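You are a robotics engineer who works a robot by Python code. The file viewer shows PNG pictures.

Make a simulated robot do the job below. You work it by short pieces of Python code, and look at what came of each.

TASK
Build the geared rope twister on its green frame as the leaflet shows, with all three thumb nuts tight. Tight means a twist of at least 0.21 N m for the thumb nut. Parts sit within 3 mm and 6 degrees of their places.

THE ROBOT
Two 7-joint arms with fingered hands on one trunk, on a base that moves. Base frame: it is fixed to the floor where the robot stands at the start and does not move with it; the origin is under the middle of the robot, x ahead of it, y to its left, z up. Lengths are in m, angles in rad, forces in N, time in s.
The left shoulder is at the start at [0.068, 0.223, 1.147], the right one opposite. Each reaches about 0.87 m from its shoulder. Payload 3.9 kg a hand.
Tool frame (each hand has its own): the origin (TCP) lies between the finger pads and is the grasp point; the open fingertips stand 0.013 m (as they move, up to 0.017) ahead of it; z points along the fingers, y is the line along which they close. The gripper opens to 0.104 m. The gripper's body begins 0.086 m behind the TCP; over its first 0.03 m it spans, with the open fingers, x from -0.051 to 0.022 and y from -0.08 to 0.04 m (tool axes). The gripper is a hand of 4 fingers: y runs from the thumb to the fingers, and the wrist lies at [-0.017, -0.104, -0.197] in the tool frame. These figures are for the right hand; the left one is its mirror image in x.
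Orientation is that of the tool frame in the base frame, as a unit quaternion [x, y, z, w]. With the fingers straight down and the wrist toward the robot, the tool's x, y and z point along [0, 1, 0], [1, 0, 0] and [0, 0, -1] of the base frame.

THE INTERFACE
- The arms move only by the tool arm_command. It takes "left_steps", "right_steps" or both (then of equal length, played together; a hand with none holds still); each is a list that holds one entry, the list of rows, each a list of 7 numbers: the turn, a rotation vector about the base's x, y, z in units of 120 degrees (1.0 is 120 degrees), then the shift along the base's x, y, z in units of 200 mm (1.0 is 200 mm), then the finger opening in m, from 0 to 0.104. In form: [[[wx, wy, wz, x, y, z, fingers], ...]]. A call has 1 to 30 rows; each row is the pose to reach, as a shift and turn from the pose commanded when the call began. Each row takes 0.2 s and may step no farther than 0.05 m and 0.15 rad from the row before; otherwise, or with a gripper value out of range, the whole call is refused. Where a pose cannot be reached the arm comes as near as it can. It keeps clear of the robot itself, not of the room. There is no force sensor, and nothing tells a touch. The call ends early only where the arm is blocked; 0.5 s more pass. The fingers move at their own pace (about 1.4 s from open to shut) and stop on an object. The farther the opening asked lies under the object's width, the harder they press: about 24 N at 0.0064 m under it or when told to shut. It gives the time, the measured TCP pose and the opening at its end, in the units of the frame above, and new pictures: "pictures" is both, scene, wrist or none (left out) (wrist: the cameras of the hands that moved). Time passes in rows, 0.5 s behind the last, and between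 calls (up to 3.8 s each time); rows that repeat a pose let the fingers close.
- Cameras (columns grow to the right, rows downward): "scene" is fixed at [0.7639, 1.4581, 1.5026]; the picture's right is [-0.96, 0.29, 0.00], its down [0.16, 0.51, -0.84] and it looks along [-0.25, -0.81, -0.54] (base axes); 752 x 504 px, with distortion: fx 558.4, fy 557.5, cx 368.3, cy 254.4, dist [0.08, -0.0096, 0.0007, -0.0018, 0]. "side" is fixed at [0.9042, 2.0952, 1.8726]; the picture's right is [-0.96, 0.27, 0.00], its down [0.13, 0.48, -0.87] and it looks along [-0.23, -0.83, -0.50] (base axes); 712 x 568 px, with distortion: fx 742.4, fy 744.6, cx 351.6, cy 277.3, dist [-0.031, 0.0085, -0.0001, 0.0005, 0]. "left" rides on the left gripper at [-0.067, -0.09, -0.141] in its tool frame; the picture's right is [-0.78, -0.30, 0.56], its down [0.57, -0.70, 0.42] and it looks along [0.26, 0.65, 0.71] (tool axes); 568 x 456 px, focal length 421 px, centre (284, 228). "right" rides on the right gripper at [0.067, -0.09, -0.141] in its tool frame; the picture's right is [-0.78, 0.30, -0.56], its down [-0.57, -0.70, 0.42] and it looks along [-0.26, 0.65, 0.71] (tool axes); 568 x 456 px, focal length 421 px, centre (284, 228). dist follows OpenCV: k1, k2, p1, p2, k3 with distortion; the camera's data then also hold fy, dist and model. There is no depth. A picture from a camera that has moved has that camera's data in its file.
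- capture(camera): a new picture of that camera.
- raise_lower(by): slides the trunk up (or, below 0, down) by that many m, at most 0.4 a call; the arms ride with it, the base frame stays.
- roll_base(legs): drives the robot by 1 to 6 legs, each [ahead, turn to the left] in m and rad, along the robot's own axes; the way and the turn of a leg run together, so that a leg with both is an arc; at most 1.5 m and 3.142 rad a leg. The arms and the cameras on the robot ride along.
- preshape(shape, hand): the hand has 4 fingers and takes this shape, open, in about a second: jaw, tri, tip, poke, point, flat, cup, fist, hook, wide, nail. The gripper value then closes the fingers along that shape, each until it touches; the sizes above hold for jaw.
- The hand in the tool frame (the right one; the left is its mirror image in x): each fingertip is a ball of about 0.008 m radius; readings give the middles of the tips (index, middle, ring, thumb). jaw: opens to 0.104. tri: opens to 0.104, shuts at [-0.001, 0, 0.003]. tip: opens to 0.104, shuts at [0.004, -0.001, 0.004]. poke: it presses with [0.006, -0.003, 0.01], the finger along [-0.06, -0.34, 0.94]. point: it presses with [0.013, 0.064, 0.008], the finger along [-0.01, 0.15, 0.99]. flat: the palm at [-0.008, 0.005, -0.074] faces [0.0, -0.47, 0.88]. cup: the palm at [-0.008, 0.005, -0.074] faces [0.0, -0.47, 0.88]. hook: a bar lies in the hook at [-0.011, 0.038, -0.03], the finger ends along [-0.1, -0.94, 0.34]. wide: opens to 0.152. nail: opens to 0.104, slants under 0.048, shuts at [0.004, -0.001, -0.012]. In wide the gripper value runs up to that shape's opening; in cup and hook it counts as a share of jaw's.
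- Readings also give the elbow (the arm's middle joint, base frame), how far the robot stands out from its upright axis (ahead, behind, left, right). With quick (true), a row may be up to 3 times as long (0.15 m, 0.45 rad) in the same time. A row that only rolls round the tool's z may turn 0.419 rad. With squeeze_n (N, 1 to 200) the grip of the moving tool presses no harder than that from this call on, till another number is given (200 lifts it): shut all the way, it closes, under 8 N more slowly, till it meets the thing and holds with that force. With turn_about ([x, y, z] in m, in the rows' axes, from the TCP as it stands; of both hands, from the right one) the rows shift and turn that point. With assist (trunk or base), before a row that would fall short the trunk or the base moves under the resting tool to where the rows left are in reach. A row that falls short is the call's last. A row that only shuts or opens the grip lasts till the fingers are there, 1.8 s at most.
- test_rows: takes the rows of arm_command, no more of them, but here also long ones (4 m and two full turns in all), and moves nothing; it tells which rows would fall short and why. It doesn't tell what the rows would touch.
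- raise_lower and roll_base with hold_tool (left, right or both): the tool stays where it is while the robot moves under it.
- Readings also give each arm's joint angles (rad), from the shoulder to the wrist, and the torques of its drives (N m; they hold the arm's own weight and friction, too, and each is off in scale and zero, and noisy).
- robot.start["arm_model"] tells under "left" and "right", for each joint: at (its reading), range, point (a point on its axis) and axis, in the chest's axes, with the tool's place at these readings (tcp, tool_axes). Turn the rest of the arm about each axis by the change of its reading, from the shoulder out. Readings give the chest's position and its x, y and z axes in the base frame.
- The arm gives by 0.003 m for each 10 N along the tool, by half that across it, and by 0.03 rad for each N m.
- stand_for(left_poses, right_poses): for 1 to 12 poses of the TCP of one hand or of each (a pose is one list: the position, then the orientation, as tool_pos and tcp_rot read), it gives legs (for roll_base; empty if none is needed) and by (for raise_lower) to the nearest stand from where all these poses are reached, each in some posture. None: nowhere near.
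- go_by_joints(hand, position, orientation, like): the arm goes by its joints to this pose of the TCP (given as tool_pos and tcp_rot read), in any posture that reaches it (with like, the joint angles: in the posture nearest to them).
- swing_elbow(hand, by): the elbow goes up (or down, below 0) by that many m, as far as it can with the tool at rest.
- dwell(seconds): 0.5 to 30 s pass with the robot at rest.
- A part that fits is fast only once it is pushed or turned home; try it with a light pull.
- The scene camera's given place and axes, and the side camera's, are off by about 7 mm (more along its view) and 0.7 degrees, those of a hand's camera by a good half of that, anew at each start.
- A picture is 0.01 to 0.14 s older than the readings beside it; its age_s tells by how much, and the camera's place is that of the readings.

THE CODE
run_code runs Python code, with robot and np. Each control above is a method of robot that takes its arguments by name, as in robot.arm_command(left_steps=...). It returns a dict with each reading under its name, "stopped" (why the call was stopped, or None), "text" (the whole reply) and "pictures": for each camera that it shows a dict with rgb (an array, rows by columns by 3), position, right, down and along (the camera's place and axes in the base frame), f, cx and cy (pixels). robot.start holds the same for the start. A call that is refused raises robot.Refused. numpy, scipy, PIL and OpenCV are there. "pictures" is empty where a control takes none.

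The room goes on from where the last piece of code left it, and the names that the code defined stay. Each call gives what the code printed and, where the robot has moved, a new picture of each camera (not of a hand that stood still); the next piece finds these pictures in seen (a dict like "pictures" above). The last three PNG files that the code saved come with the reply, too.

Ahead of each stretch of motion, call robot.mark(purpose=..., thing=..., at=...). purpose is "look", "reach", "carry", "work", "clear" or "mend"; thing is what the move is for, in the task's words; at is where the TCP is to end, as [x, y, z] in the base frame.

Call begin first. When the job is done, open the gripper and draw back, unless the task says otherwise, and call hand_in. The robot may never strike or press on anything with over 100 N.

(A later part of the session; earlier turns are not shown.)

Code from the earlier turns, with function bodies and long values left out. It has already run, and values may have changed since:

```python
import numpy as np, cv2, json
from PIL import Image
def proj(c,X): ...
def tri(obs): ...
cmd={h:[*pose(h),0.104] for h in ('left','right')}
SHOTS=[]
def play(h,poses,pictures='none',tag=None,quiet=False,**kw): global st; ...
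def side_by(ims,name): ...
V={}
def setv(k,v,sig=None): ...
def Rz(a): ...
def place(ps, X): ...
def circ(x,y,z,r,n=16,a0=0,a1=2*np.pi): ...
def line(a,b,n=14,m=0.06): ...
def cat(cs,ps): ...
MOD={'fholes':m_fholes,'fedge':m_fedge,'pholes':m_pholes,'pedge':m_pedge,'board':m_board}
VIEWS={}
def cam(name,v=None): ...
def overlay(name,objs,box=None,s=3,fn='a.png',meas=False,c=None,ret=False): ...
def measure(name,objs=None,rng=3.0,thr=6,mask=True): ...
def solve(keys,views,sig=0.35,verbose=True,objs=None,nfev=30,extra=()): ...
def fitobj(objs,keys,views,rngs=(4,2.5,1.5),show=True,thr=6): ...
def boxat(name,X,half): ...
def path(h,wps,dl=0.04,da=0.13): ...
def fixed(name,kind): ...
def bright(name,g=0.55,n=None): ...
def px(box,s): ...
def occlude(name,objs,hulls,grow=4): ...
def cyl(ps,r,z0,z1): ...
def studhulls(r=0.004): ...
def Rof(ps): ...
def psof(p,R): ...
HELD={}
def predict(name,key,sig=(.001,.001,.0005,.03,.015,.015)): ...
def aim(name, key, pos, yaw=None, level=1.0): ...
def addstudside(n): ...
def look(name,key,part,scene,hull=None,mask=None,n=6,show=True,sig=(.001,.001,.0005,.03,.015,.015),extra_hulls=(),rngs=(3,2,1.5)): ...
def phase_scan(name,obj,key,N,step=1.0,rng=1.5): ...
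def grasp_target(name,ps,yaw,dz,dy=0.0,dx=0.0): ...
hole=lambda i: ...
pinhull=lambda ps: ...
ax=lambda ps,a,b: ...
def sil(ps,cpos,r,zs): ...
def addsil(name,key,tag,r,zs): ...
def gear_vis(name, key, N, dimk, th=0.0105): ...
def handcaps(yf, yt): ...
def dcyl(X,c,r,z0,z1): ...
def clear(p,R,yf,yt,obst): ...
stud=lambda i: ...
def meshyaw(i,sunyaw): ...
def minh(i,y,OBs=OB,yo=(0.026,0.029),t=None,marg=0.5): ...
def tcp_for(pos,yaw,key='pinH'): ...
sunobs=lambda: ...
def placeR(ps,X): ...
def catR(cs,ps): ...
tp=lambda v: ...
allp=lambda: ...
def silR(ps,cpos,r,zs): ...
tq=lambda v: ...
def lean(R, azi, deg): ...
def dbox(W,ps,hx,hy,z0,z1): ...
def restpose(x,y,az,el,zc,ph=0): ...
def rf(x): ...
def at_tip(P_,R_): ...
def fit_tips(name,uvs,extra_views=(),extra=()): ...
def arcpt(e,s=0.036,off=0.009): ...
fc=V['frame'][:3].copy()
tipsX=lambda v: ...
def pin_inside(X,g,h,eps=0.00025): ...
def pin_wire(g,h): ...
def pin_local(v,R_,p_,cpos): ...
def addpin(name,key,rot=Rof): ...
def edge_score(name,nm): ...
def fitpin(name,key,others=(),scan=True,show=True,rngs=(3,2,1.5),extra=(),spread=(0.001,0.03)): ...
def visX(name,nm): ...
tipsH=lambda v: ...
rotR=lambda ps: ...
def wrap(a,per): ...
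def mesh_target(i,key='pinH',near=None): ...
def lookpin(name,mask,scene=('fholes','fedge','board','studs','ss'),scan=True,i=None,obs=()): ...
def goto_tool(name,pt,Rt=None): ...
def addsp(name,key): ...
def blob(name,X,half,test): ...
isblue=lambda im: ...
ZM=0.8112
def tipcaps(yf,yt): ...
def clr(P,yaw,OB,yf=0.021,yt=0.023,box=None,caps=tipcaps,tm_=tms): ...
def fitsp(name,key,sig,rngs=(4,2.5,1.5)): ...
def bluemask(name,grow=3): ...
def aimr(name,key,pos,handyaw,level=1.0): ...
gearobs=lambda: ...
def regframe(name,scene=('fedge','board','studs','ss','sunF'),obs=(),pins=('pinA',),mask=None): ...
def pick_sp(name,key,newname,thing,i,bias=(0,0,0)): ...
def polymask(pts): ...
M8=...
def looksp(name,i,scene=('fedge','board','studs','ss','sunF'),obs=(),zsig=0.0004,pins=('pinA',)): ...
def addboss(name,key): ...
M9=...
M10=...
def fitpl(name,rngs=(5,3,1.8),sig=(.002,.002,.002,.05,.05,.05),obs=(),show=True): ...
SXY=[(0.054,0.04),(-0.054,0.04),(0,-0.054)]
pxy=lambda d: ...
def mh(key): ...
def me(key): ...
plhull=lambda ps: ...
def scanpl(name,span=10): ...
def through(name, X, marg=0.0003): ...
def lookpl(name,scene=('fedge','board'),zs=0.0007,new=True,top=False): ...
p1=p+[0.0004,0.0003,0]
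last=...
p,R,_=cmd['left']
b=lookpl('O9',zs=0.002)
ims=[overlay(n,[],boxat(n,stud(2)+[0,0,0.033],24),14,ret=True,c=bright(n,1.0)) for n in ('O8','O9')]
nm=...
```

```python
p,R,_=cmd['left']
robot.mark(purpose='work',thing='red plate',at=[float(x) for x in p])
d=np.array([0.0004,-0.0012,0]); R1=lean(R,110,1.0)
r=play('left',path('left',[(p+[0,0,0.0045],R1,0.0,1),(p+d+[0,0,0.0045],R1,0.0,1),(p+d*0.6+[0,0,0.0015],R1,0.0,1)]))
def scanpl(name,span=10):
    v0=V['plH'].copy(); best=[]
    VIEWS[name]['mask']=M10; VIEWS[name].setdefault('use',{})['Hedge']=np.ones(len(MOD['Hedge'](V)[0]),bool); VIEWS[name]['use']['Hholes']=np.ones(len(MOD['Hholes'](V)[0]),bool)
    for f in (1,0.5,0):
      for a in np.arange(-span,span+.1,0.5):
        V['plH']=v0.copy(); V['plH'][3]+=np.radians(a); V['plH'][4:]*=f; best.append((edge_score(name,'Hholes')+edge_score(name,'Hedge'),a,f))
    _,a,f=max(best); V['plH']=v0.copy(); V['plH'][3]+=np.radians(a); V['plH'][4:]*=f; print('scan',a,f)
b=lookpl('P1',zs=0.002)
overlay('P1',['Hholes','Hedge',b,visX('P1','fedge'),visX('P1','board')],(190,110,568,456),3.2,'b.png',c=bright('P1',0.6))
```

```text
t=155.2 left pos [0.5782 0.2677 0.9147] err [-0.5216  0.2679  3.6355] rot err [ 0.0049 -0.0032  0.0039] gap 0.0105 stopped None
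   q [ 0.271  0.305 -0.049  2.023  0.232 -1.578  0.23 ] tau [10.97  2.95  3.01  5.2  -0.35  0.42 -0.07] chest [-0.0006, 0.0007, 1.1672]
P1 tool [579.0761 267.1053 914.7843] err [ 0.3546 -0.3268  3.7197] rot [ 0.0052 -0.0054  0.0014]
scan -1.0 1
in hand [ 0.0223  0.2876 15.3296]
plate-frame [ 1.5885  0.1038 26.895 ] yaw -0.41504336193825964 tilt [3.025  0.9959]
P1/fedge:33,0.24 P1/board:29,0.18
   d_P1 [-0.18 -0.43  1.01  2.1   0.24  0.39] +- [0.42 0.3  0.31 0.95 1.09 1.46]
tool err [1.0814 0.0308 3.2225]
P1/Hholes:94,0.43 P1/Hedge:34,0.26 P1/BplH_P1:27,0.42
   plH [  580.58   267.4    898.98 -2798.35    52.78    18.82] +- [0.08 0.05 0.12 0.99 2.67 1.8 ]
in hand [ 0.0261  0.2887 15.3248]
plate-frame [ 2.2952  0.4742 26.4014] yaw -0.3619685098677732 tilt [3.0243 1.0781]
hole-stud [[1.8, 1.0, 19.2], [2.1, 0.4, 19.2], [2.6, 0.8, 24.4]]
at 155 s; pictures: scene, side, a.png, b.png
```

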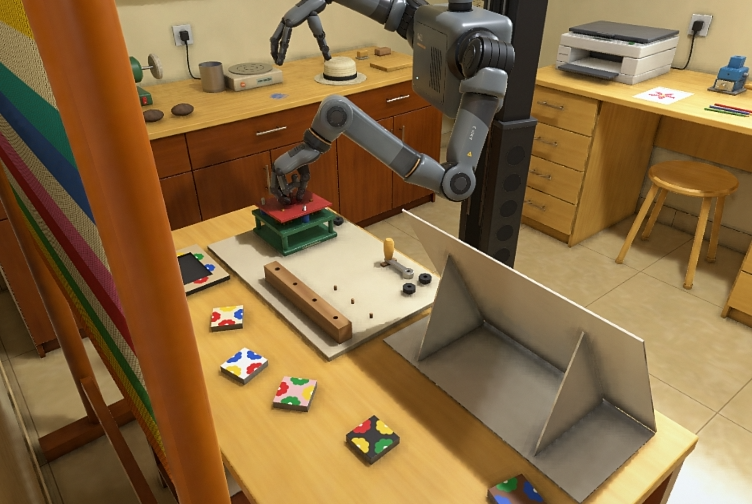

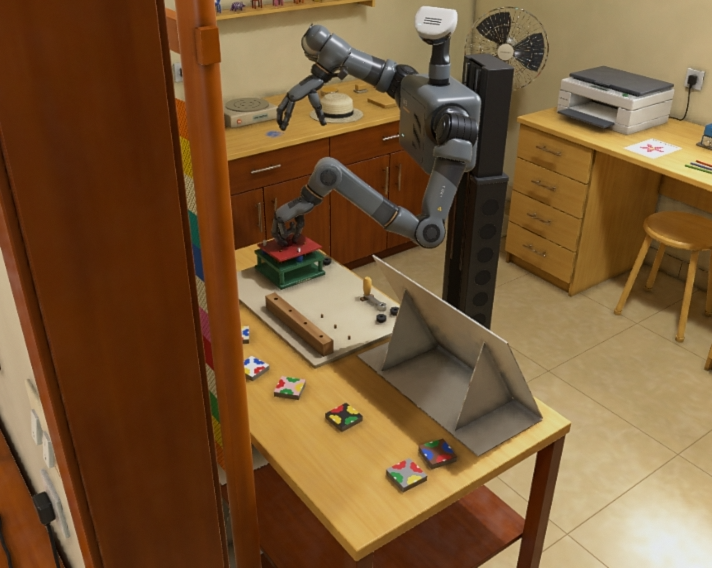

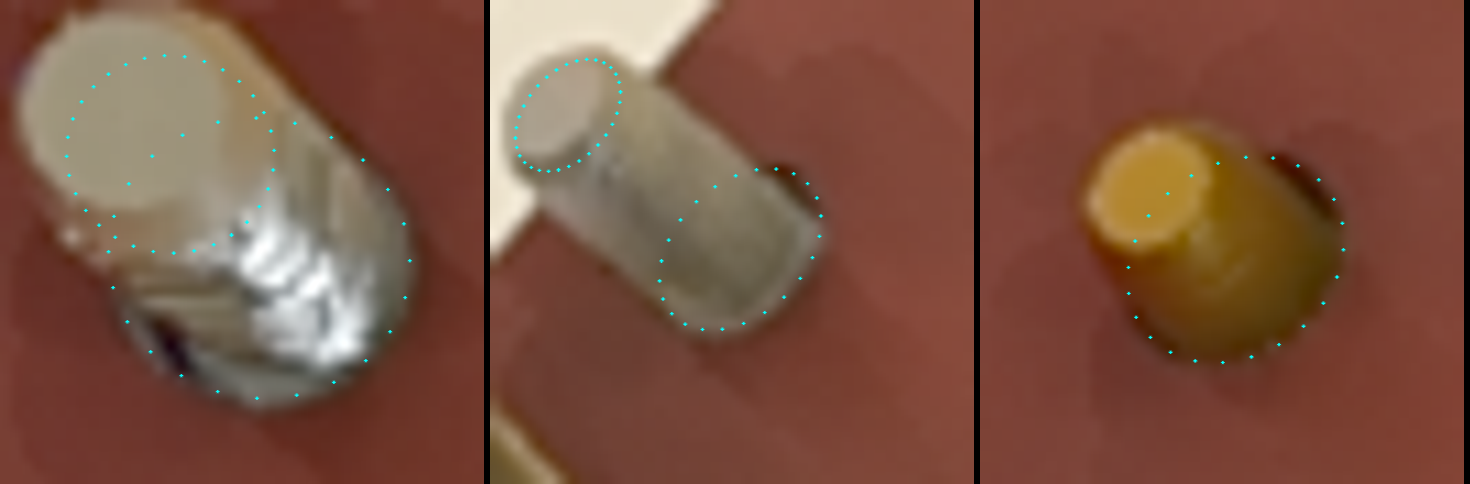

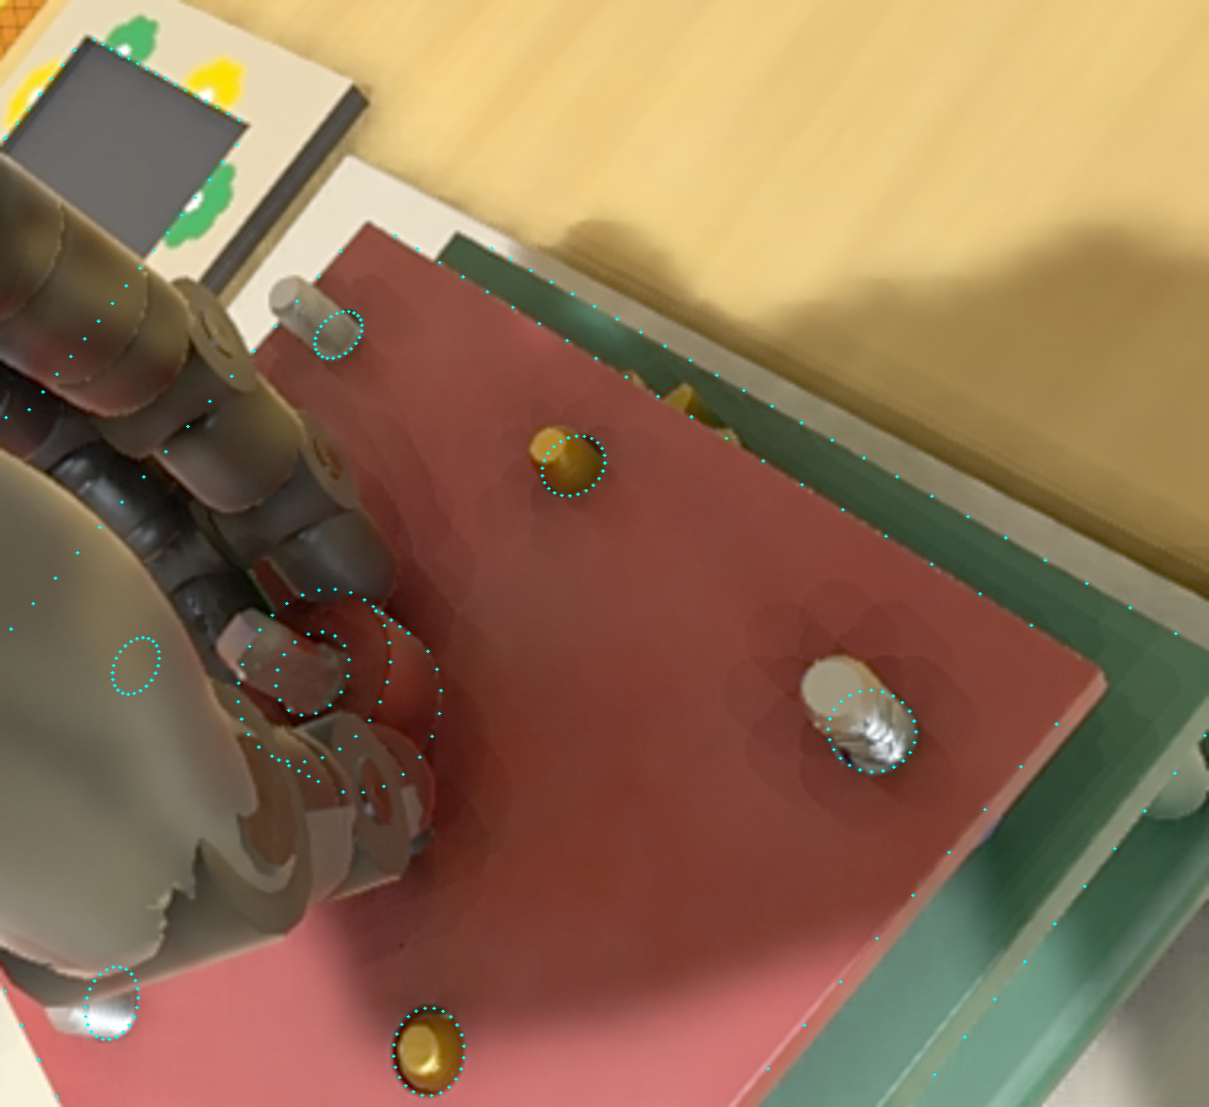

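```python
MOD['stop2']=lambda v: cat([circ(x,y,v['stud'][0],v['stud'][1],20) for x,y in SXY],v['frame'])
def relpl(name,init=None):
    w=VIEWS[name]; w['mask']=M10
    if init is not None:
        # same camera pose in the world as in view init, roughly
        from scipy.optimize import least_squares
        X=MOD['stop2'](V)[0]; V['d_'+name]=V['d_'+name]*0+np.array(init)
    hold_=HELDS[name]
    MOD['sside_'+name]=(lambda cpos:(lambda v: cat([ (lambda XT:(XT[0]+[x,y,0],XT[1]))(sil(np.r_[place(v['frame'],[(x,y,0)])[0],v['frame'][3]],cpos,0.0038,np.linspace(0.031,0.037,4))) for x,y in SXY],v['frame'])))(cam(name)['position'])
    for rg in (7,4,2.5,1.5):
        fitobj(['stop2','board'],['d_'+name],[name],(rg,),False,thr=3)
    HELD['plH']=hold_; predict(name,'plH')
    occlude(name,['fedge'],[plhull(V['plH'])]+studhulls()+gearobs(),3)
    fitobj(['stop2','board','fedge'],['d_'+name],[name],(2,1.5),True,thr=3); predict(name,'plH')
    zt=V['plH'][2]-fc[2]
    b=fitpl(name,(2,1.5),(.001,.001,.001,.02,.02,.02),obs=[cyl(np.r_[stud(i),0],0.004,zt+0.002,0.04) for i in range(3)]+[cyl(np.r_[hole(i),0],0.004,zt+0.003,0.032) for i in range(3)])
    Ru=Rz(V['frame'][3])
    print('hole-stud (u,v,z) bottom',[((place(V['plH'],[(x,y,-0.005)])[0]-stud(i))@Ru*1000).round(2).tolist() for i,(x,y) in enumerate(SXY)])
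    print('hole-stud (x,y,z) bottom',[((place(V['plH'],[(x,y,-0.005)])[0]-stud(i))*1000).round(2).tolist() for i,(x,y) in enumerate(SXY)])
    ims=[overlay(name,['Hholes','stop2'],boxat(name,place(V['plH'],[(x,y,0.003)])[0],24),10,ret=True,c=bright(name,0.7)) for x,y in SXY]
    side_by(ims,'a.png')
HELDS={'P1':HELD['plH']}
relpl('P1',[0.0008,0,-0.001,0,0,0])
```

```text
P1/fedge:33,0.21 P1/board:29,0.22 P1/stop2:39,0.24
   d_P1 [ 0.6   0.51 -1.03  1.24  0.84  0.63] +- [0.18 0.19 0.15 0.7  0.7  1.16]
P1/Hholes:44,0.21 P1/Hedge:32,0.26 P1/BplH_P1:27,0.41
   plH [  578.44   266.82   899.71 -2797.36    55.1     18.32] +- [0.1  0.05 0.15 1.14 3.47 2.32]
in hand [ 0.0045  0.2272 15.2418]
plate-frame [ 0.1552 -0.1064 27.1321] yaw -0.3054582782149605 tilt [3.1568 1.0495]
hole-stud (u,v,z) bottom [[0.09, -0.49, 19.75], [0.09, 0.09, 19.89], [-0.4, -0.05, 25.27]]
hole-stud (x,y,z) bottom [[-0.26, 0.43, 19.75], [-0.06, -0.11, 19.89], [0.36, 0.18, 25.27]]
at 155 s; pictures: a.png
```

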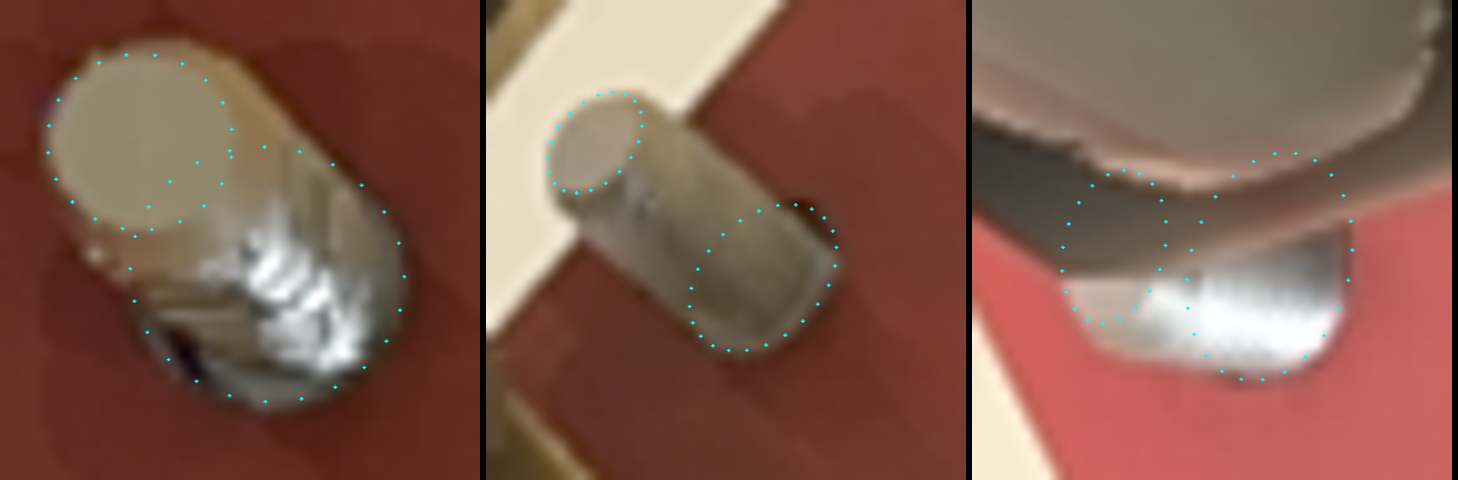

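```python
p,R,_=cmd['left']
d=np.array([-0.0009,0.0,0]); R1=Rz(np.radians(2.0))@R
r=play('left',path('left',[(p+[0,0,0.0035],R,0.0,1),(p+d+[0,0,0.0035],R1,0.0,1),(p+d+[0,0,0.0005],R1,0.0,1)]))
look('P2','plH',None,[],plhull,M10); scanpl('P2',3); fitpl('P2',(4,2.5),(.002,.002,.002,.03,.03,.03),show=False); HELDS['P2']=HELD['plH']
relpl('P2',[0.0005,0.0003,-0.0008,0,0,0])
overlay('P2',['Hholes','Hedge',visX('P2','fedge'),visX('P2','board')],(190,110,568,456),3.2,'b.png',c=bright('P2',0.6))
```

```text
t=156.1 left pos [0.5776 0.2675 0.912 ] err [-0.2216  0.0679  0.4355] rot err [ 0.006   0.0013 -0.0042] gap 0.0109 stopped None
   q [ 0.265  0.298 -0.056  2.025  0.206 -1.581  0.257] tau [12.75  3.03  3.9   7.35 -0.91  0.92 -0.01] chest [0.0005, 0.0006, 1.1686]
P2 tool [577.5768 267.3063 911.3973] err [-0.2448 -0.1258 -0.1673] rot [ 0.0047  0.0017 -0.0043]
scan -1.0 0
in hand [-0.3221  0.2526 14.9333]
plate-frame [-0.0568 -0.0237 23.8999] yaw 0.18571469711643052 tilt [ 0.0195 -0.2553]
P2/stop2:38,0.22 P2/board:31,0.20 P2/fedge:34,0.30
   d_P2 [-0.01  0.31 -0.99 -0.28  2.8   1.32] +- [0.18 0.18 0.15 0.68 0.7  1.18]
P2/Hholes:50,0.33 P2/Hedge:34,0.30 P2/BplH_P2:27,0.32
   plH [  577.55   267.17   897.26 -2786.2      1.99    -8.26] +- [0.08 0.05 0.13 1.06 2.78 2.3 ]
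in hand [-0.3064  0.2465 14.9757]
plate-frame [-0.7347  0.2437 24.6842] yaw 0.3344827951984568 tilt [ 0.1142 -0.4733]
hole-stud (u,v,z) bottom [[0.33, -0.16, 19.27], [0.33, -0.79, 20.18], [0.88, -0.47, 19.63]]
hole-stud (x,y,z) bottom [[-0.36, 0.04, 19.27], [-0.59, 0.63, 20.18], [-0.99, 0.14, 19.63]]
Traceback (most recent call last):
  File "code135", line 6, in <module>
    overlay('P2',['Hholes','Hedge',visX('P2','fedge'),visX('P2','board')],(190,110,568,456),3.2,'b.png',c=bright('P2',0.6))
                                                      ~~~~^^^^^^^^^^^^^^
  File "code73", line 65, in visX
    def visX(name,nm): return MOD[nm](V)[0][VIEWS[name]['use'][nm]]
                                            ~~~~~~~~~~~~~~~~~~^^^^
KeyError: 'board'
at 156 s; pictures: scene, side, a.png
```

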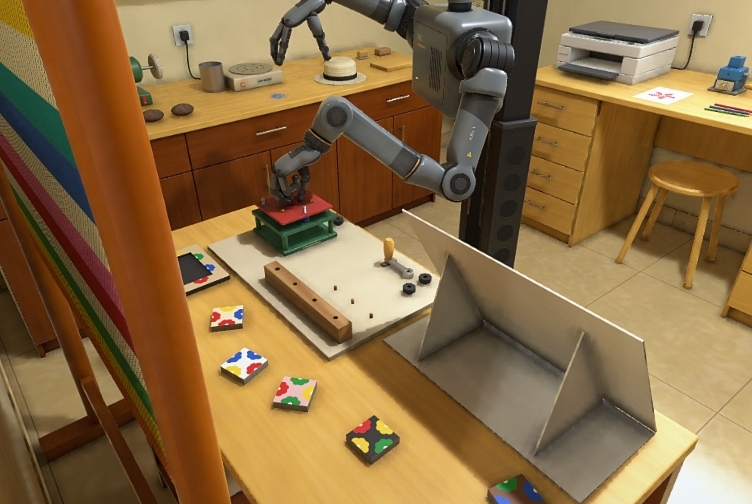

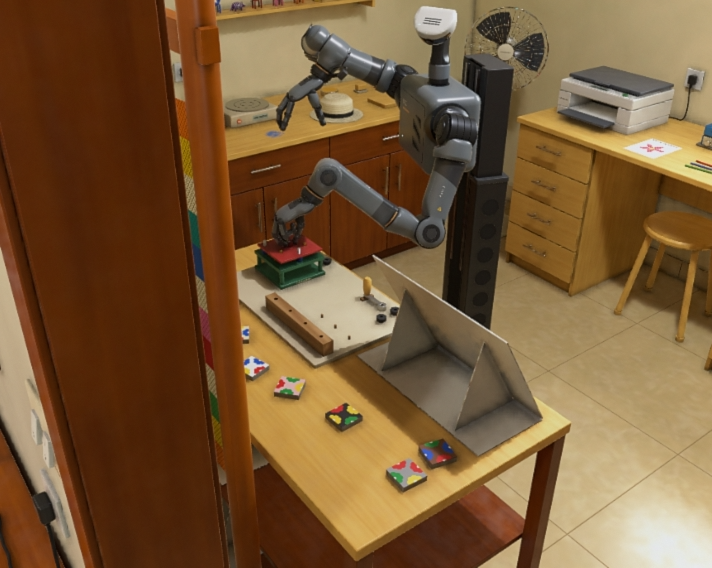

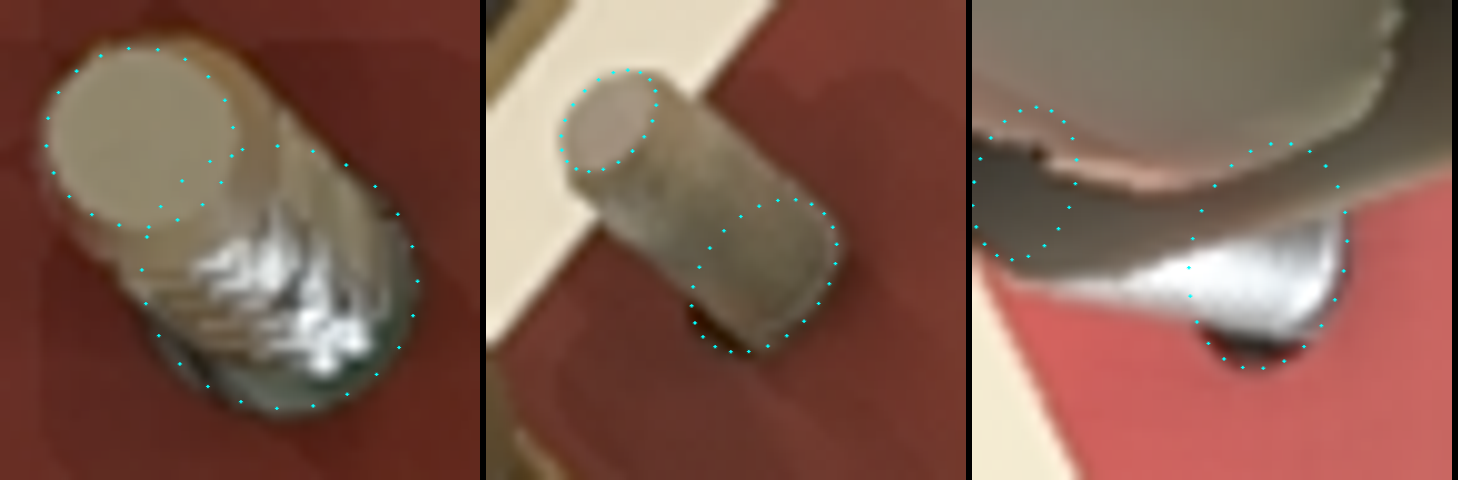

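```python
setv('ndim',[0.0145,0.004,0.012],[.002,.001,.003])  # corner radius, bore, height
for i,xy in enumerate([(0.401,0.577),(0.356,0.553),(0.474,0.254)]): setv(f'nut{i}',[*xy,ZM,0],[.005,.005,1e-4,1])
for k in ['nut0','nut1','nut2']:
    o=[]
    for n,w in VIEWS.items():
        c=cam(n); u=proj(c,V[k][:3]+[0,0,0.006])[0]; H,W=w['img'].shape[:2]
        if 10<u[0]<W-10 and 10<u[1]<H-10 and (V[k][:3]-c['position'])@c['along']>0 and w['kind'] in 'LR' and (w['kind']=='R' or M8[int(u[1]),int(u[0])]==0): o.append((n,u.round().tolist(),round(float(np.linalg.norm(c['position']-V[k][:3])),2)))
    print(k,o)
ims=[overlay(n,[V[k][:3]],boxat(n,V[k][:3]+[0,0,0.006],h),200/h,ret=True,c=bright(n,0.6)) for n,k,h in [('L0','nut0',22),('L0','nut1',22),('S21','nut0',11),('S21','nut1',11)]]
side_by(ims,'a.png')
ims=[overlay(n,[V[k][:3]],boxat(n,V[k][:3]+[0,0,0.006],h),200/h,ret=True,c=bright(n,0.6)) for n,k,h in [('S21','nut2',11),('D17','nut2',11),('R0','nut2',25),('N4','nut0',50)]]
side_by(ims,'b.png')
```

```text
nut0 [('L0', [371.0, 395.0], 0.5)]
nut1 [('L0', [411.0, 428.0], 0.48)]
nut2 [('LO', [317.0, 443.0], 0.3)]
at 156 s; pictures: a.png, b.png
```

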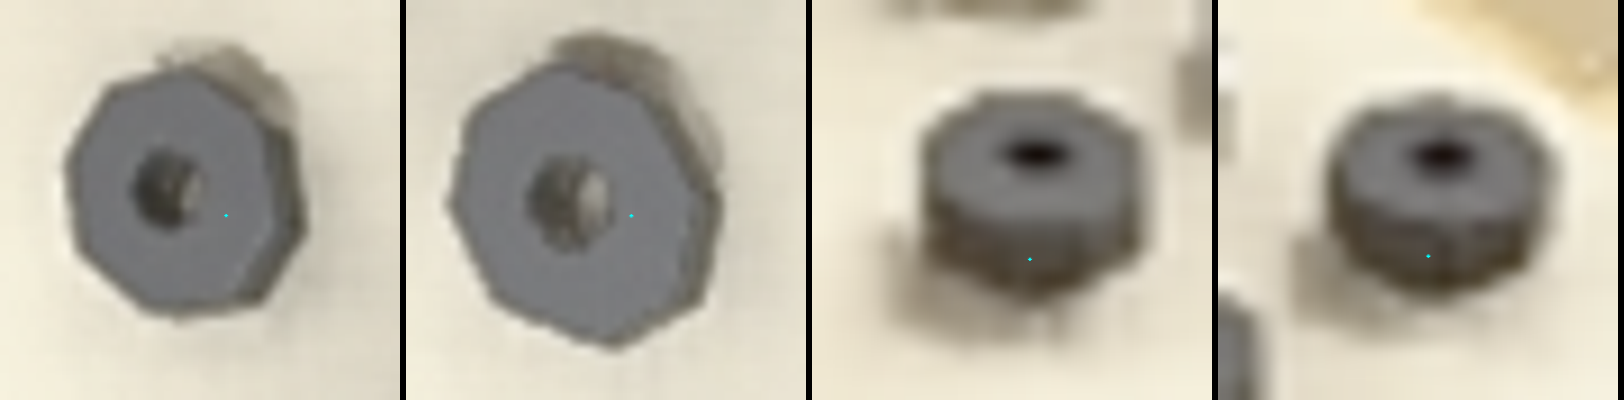

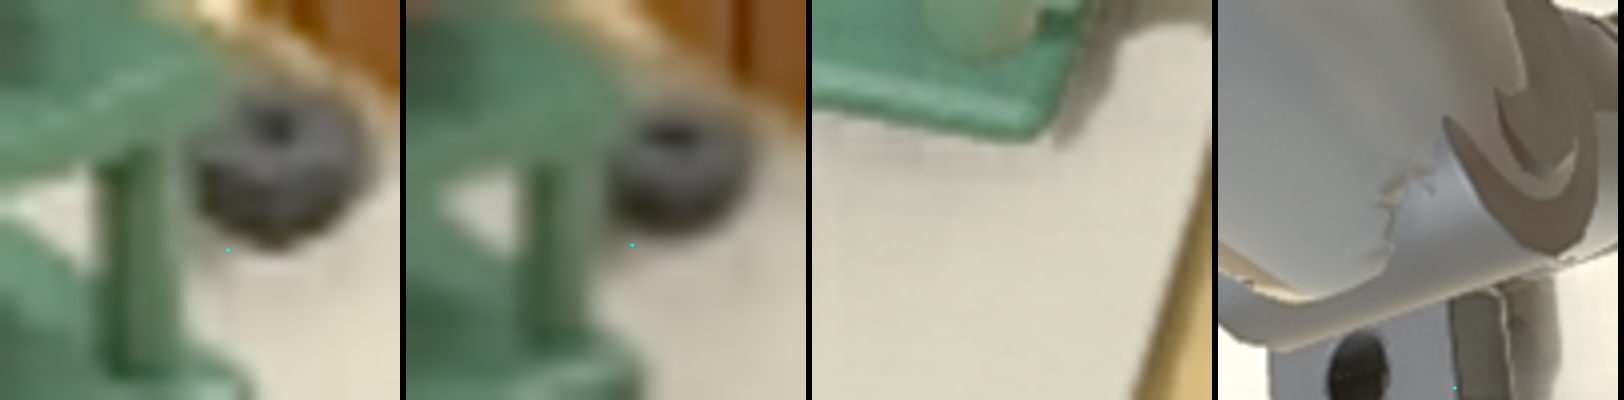

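```python
a=overlay('LO',[V['nut2'][:3]],(250,376,390,456),6,ret=True,c=bright('LO',0.6)); b=overlay('N4',[V['nut0'][:3]],(180,396,320,456),6,ret=True,c=bright('N4',0.6))
side_by([a,b],'a.png')
overlay('R0',[V['nut2'][:3]],None,2,'b.png',c=bright('R0',0.8))
print([s['tag'] for s in SHOTS][:12])
s=[s for s in SHOTS if s['tag']=='leaflet']
if s: Image.fromarray(s[-1]['pic']['rgb']).resize((568*3,456*3),Image.BICUBIC).save('c.png')
```

```text
['start', 'start', 'leaflet', 'wayA', 'sunpre', 'sunat', 'wayD', 'sunat', 'sungrip', 'LF', 'LG', 'LH']
at 156 s; pictures: a.png, b.png, c.png
```

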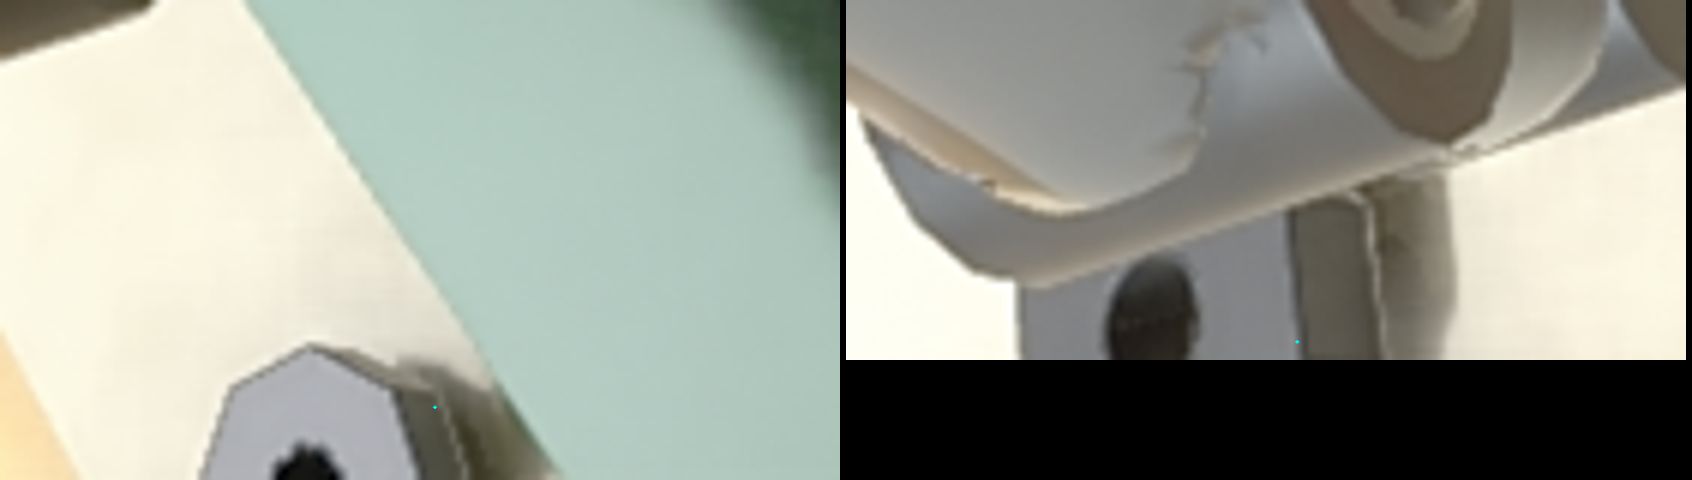

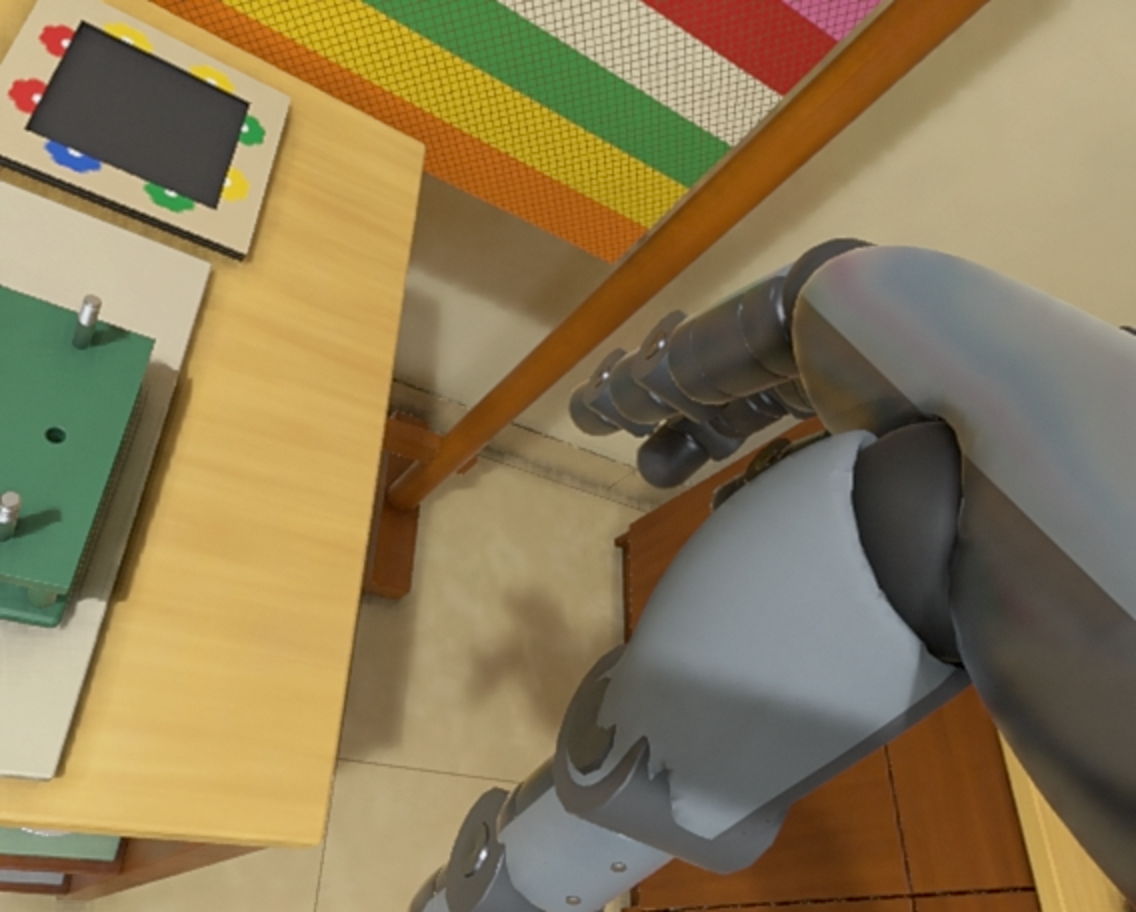

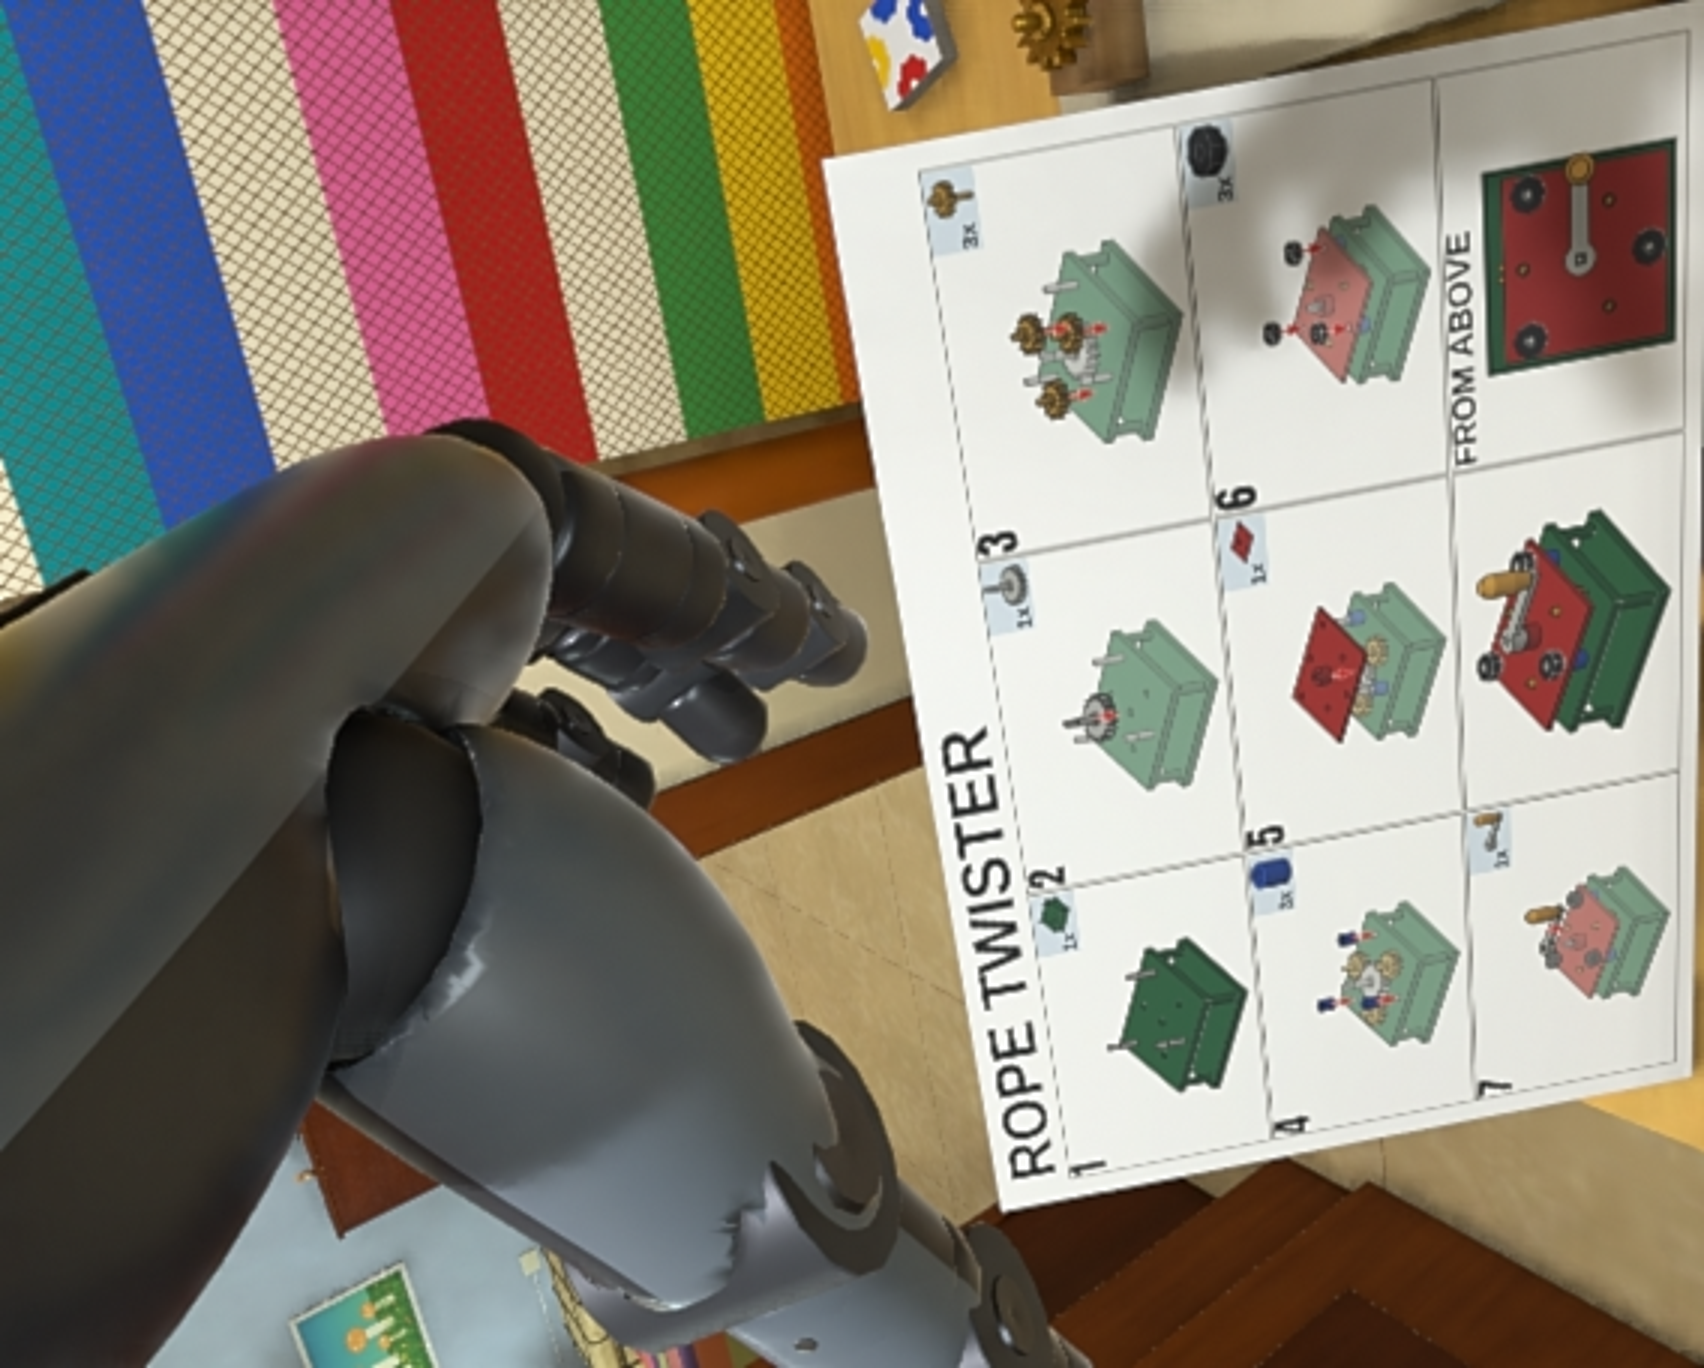

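```python
im=s[-1]['pic']['rgb']
z1=Image.fromarray(im[35:80,385:420]).rotate(-100,Image.BICUBIC,expand=True); z1=np.array(z1.resize((z1.width*14,z1.height*14),Image.BICUBIC))
z2=Image.fromarray(im[160:255,480:565]).resize((85*8,95*8),Image.BICUBIC).rotate(-97,Image.BICUBIC)
side_by([z1,np.array(z2)],'c.png')
setv('ndim',[0.0145,0.0042,0.014,0.005],[.002,.001,.003,.003])  # corner radius, bore, top, underside of the octagon
def nut_local(v,ps,cpos,bore=True):
    Rc_,ri,h,h0=v['ndim']; c=Rof(ps).T@(cpos-ps[:3]); A=np.arange(8)*np.pi/4+np.pi/8; P=np.c_[Rc_*np.cos(A),Rc_*np.sin(A)]
    cs=[];vis=[]; fr=[]
    for k in range(8):
        a,b=P[k],P[(k+1)%8]; mid=(a+b)/2; fr.append(mid@(c[:2]-mid)>0.002*np.linalg.norm(mid)*10)
    for k in range(8):
        a,b=P[k],P[(k+1)%8]
        cs.append(line((*a,h),(*b,h),5,0.15)); vis+=[True]*5
        cs.append(line((*a,h0),(*b,h0),5,0.15)); vis+=[fr[k]]*5
        cs.append(line((*a,h0),(*a,h),3,0.25)); vis+=[fr[k] or fr[k-1]]*3
    cs.append(circ(0,0,h,ri,12)); vis+=[bore]*12
    return cs,np.array(vis)
def addnut(name,key,bore=True):
    nm=f'U{key}_{name}'; cpos=np.array(cam(name)['position'])
    MOD[nm]=lambda v: cat(nut_local(v,v[key],cpos)[0],v[key])
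    VIEWS[name].setdefault('use',{})[nm]=nut_local(V,V[key],cpos,bore)[1]; return nm
def scannut(name,key,span=22.5,step=2.5,xy=(0,)):
    v0=V[key].copy(); best=[]
    for dx in xy:
      for dy in xy:
        for a in np.arange(-span,span,step):
            V[key]=v0.copy(); V[key][3]+=np.radians(a); V[key][:2]+=[dx,dy]; nm=addnut(name,key); best.append((edge_score(name,nm),a,dx,dy))
    s_,a,dx,dy=max(best); V[key]=v0.copy(); V[key][3]+=np.radians(a); V[key][:2]+=[dx,dy]; return s_,a,dx,dy
VIEWS['LO']['mask']=np.zeros((456,568),np.uint8)
X,e=tri([(cam('LO'),px((250,376,390,456),6)(305,475)),(cam('S21'),px(boxat('S21',V['nut2'][:3]+[0,0,0.006],11),200/11)(280,125))]); print(X,e)
setv('nut2',[*X[:2],ZM,0],[.005,.005,1e-4,1])
for k,uv,uv2 in [('nut0',(170,190),(1037-812,155)),('nut1',(572-406,203),(1442-1218,155))]:
    X,e=tri([(cam('L0'),px(boxat('L0',V[k][:3]+[0,0,0.006],22),200/22)(*uv)),(cam('S21'),px(boxat('S21',V[k][:3]+[0,0,0.006],11),200/11)(*uv2))]); print(X,e)
    setv(k,[*X[:2],ZM,0],[.005,.005,1e-4,1])
V['ndim'][2]=X[2]-ZM
useN={'nut0':['L0','S21','D17','N4'],'nut1':['L0','S21'],'nut2':['LO','S21','D17']}
VIEWS['N4']['mask']=polymask([(0,0),(568,0),(568,300),(330,410),(215,446),(0,456)])
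for k,ns in useN.items(): print(k,scannut(ns[0],k,xy=(-0.001,0,0.001)))
for rg in (3,2,1.5):
    objs=[]
    for k,ns in useN.items():
        for n in ns: nm=addnut(n,k); objs.append(nm); measure(n,[nm],rng=rg if VIEWS[n]['kind']=='L' else 1.5,thr=3)
    solve(['ndim','nut0','nut1','nut2'],['L0','S21','D17','N4','LO'],objs=objs,verbose=rg==1.5,nfev=8)
ims=[overlay(n,[visX(n,f'U{k}_{n}')],boxat(n,V[k][:3]+[0,0,0.008],h),200/h,ret=True,c=bright(n,0.6)) for n,k,h in [('L0','nut0',22),('L0','nut1',22),('S21','nut0',11),('S21','nut1',11),('S21','nut2',11),('D17','nut2',11),('LO','nut2',35),('N4','nut0',45)]]
side_by(ims[:4],'a.png'); side_by(ims[4:],'b.png')
```

```text
[0.4651 0.2495 0.8267] [0.0005, 0.0005]
[0.4013 0.5772 0.8262] [0.0006, 0.0006]
[0.356  0.5542 0.8265] [0.0005, 0.0005]
nut0 (3.8904883229476512, np.float64(-15.0), 0.001, 0)
nut1 (3.5587508783821087, np.float64(-2.5), 0.001, -0.001)
nut2 (1.6542004634246652, np.float64(10.0), 0, -0.001)
L0/Unut0_L0:84,0.55 L0/Unut1_L0:73,0.30 S21/Unut0_S21:84,0.22 S21/Unut1_S21:84,0.42 S21/Unut2_S21:83,0.48 D17/Unut0_D17:75,0.27 D17/Unut2_D17:83,0.69 N4/Unut0_N4:9,1.40 LO/Unut2_LO:32,0.34
   ndim [13.63  4.17 14.89  4.89] +- [0.06 0.13 0.14 0.23]
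   nut0 [ 401.76  577.6   811.26 -287.49] +- [ 0.11  0.11  0.09 20.82]
   nut1 [356.69 554.56 811.22  36.74] +- [ 0.11  0.11  0.09 23.38]
   nut2 [465.02 248.43 811.12  79.7 ] +- [ 0.14  0.13  0.09 30.41]
at 156 s; pictures: c.png, a.png, b.png
```

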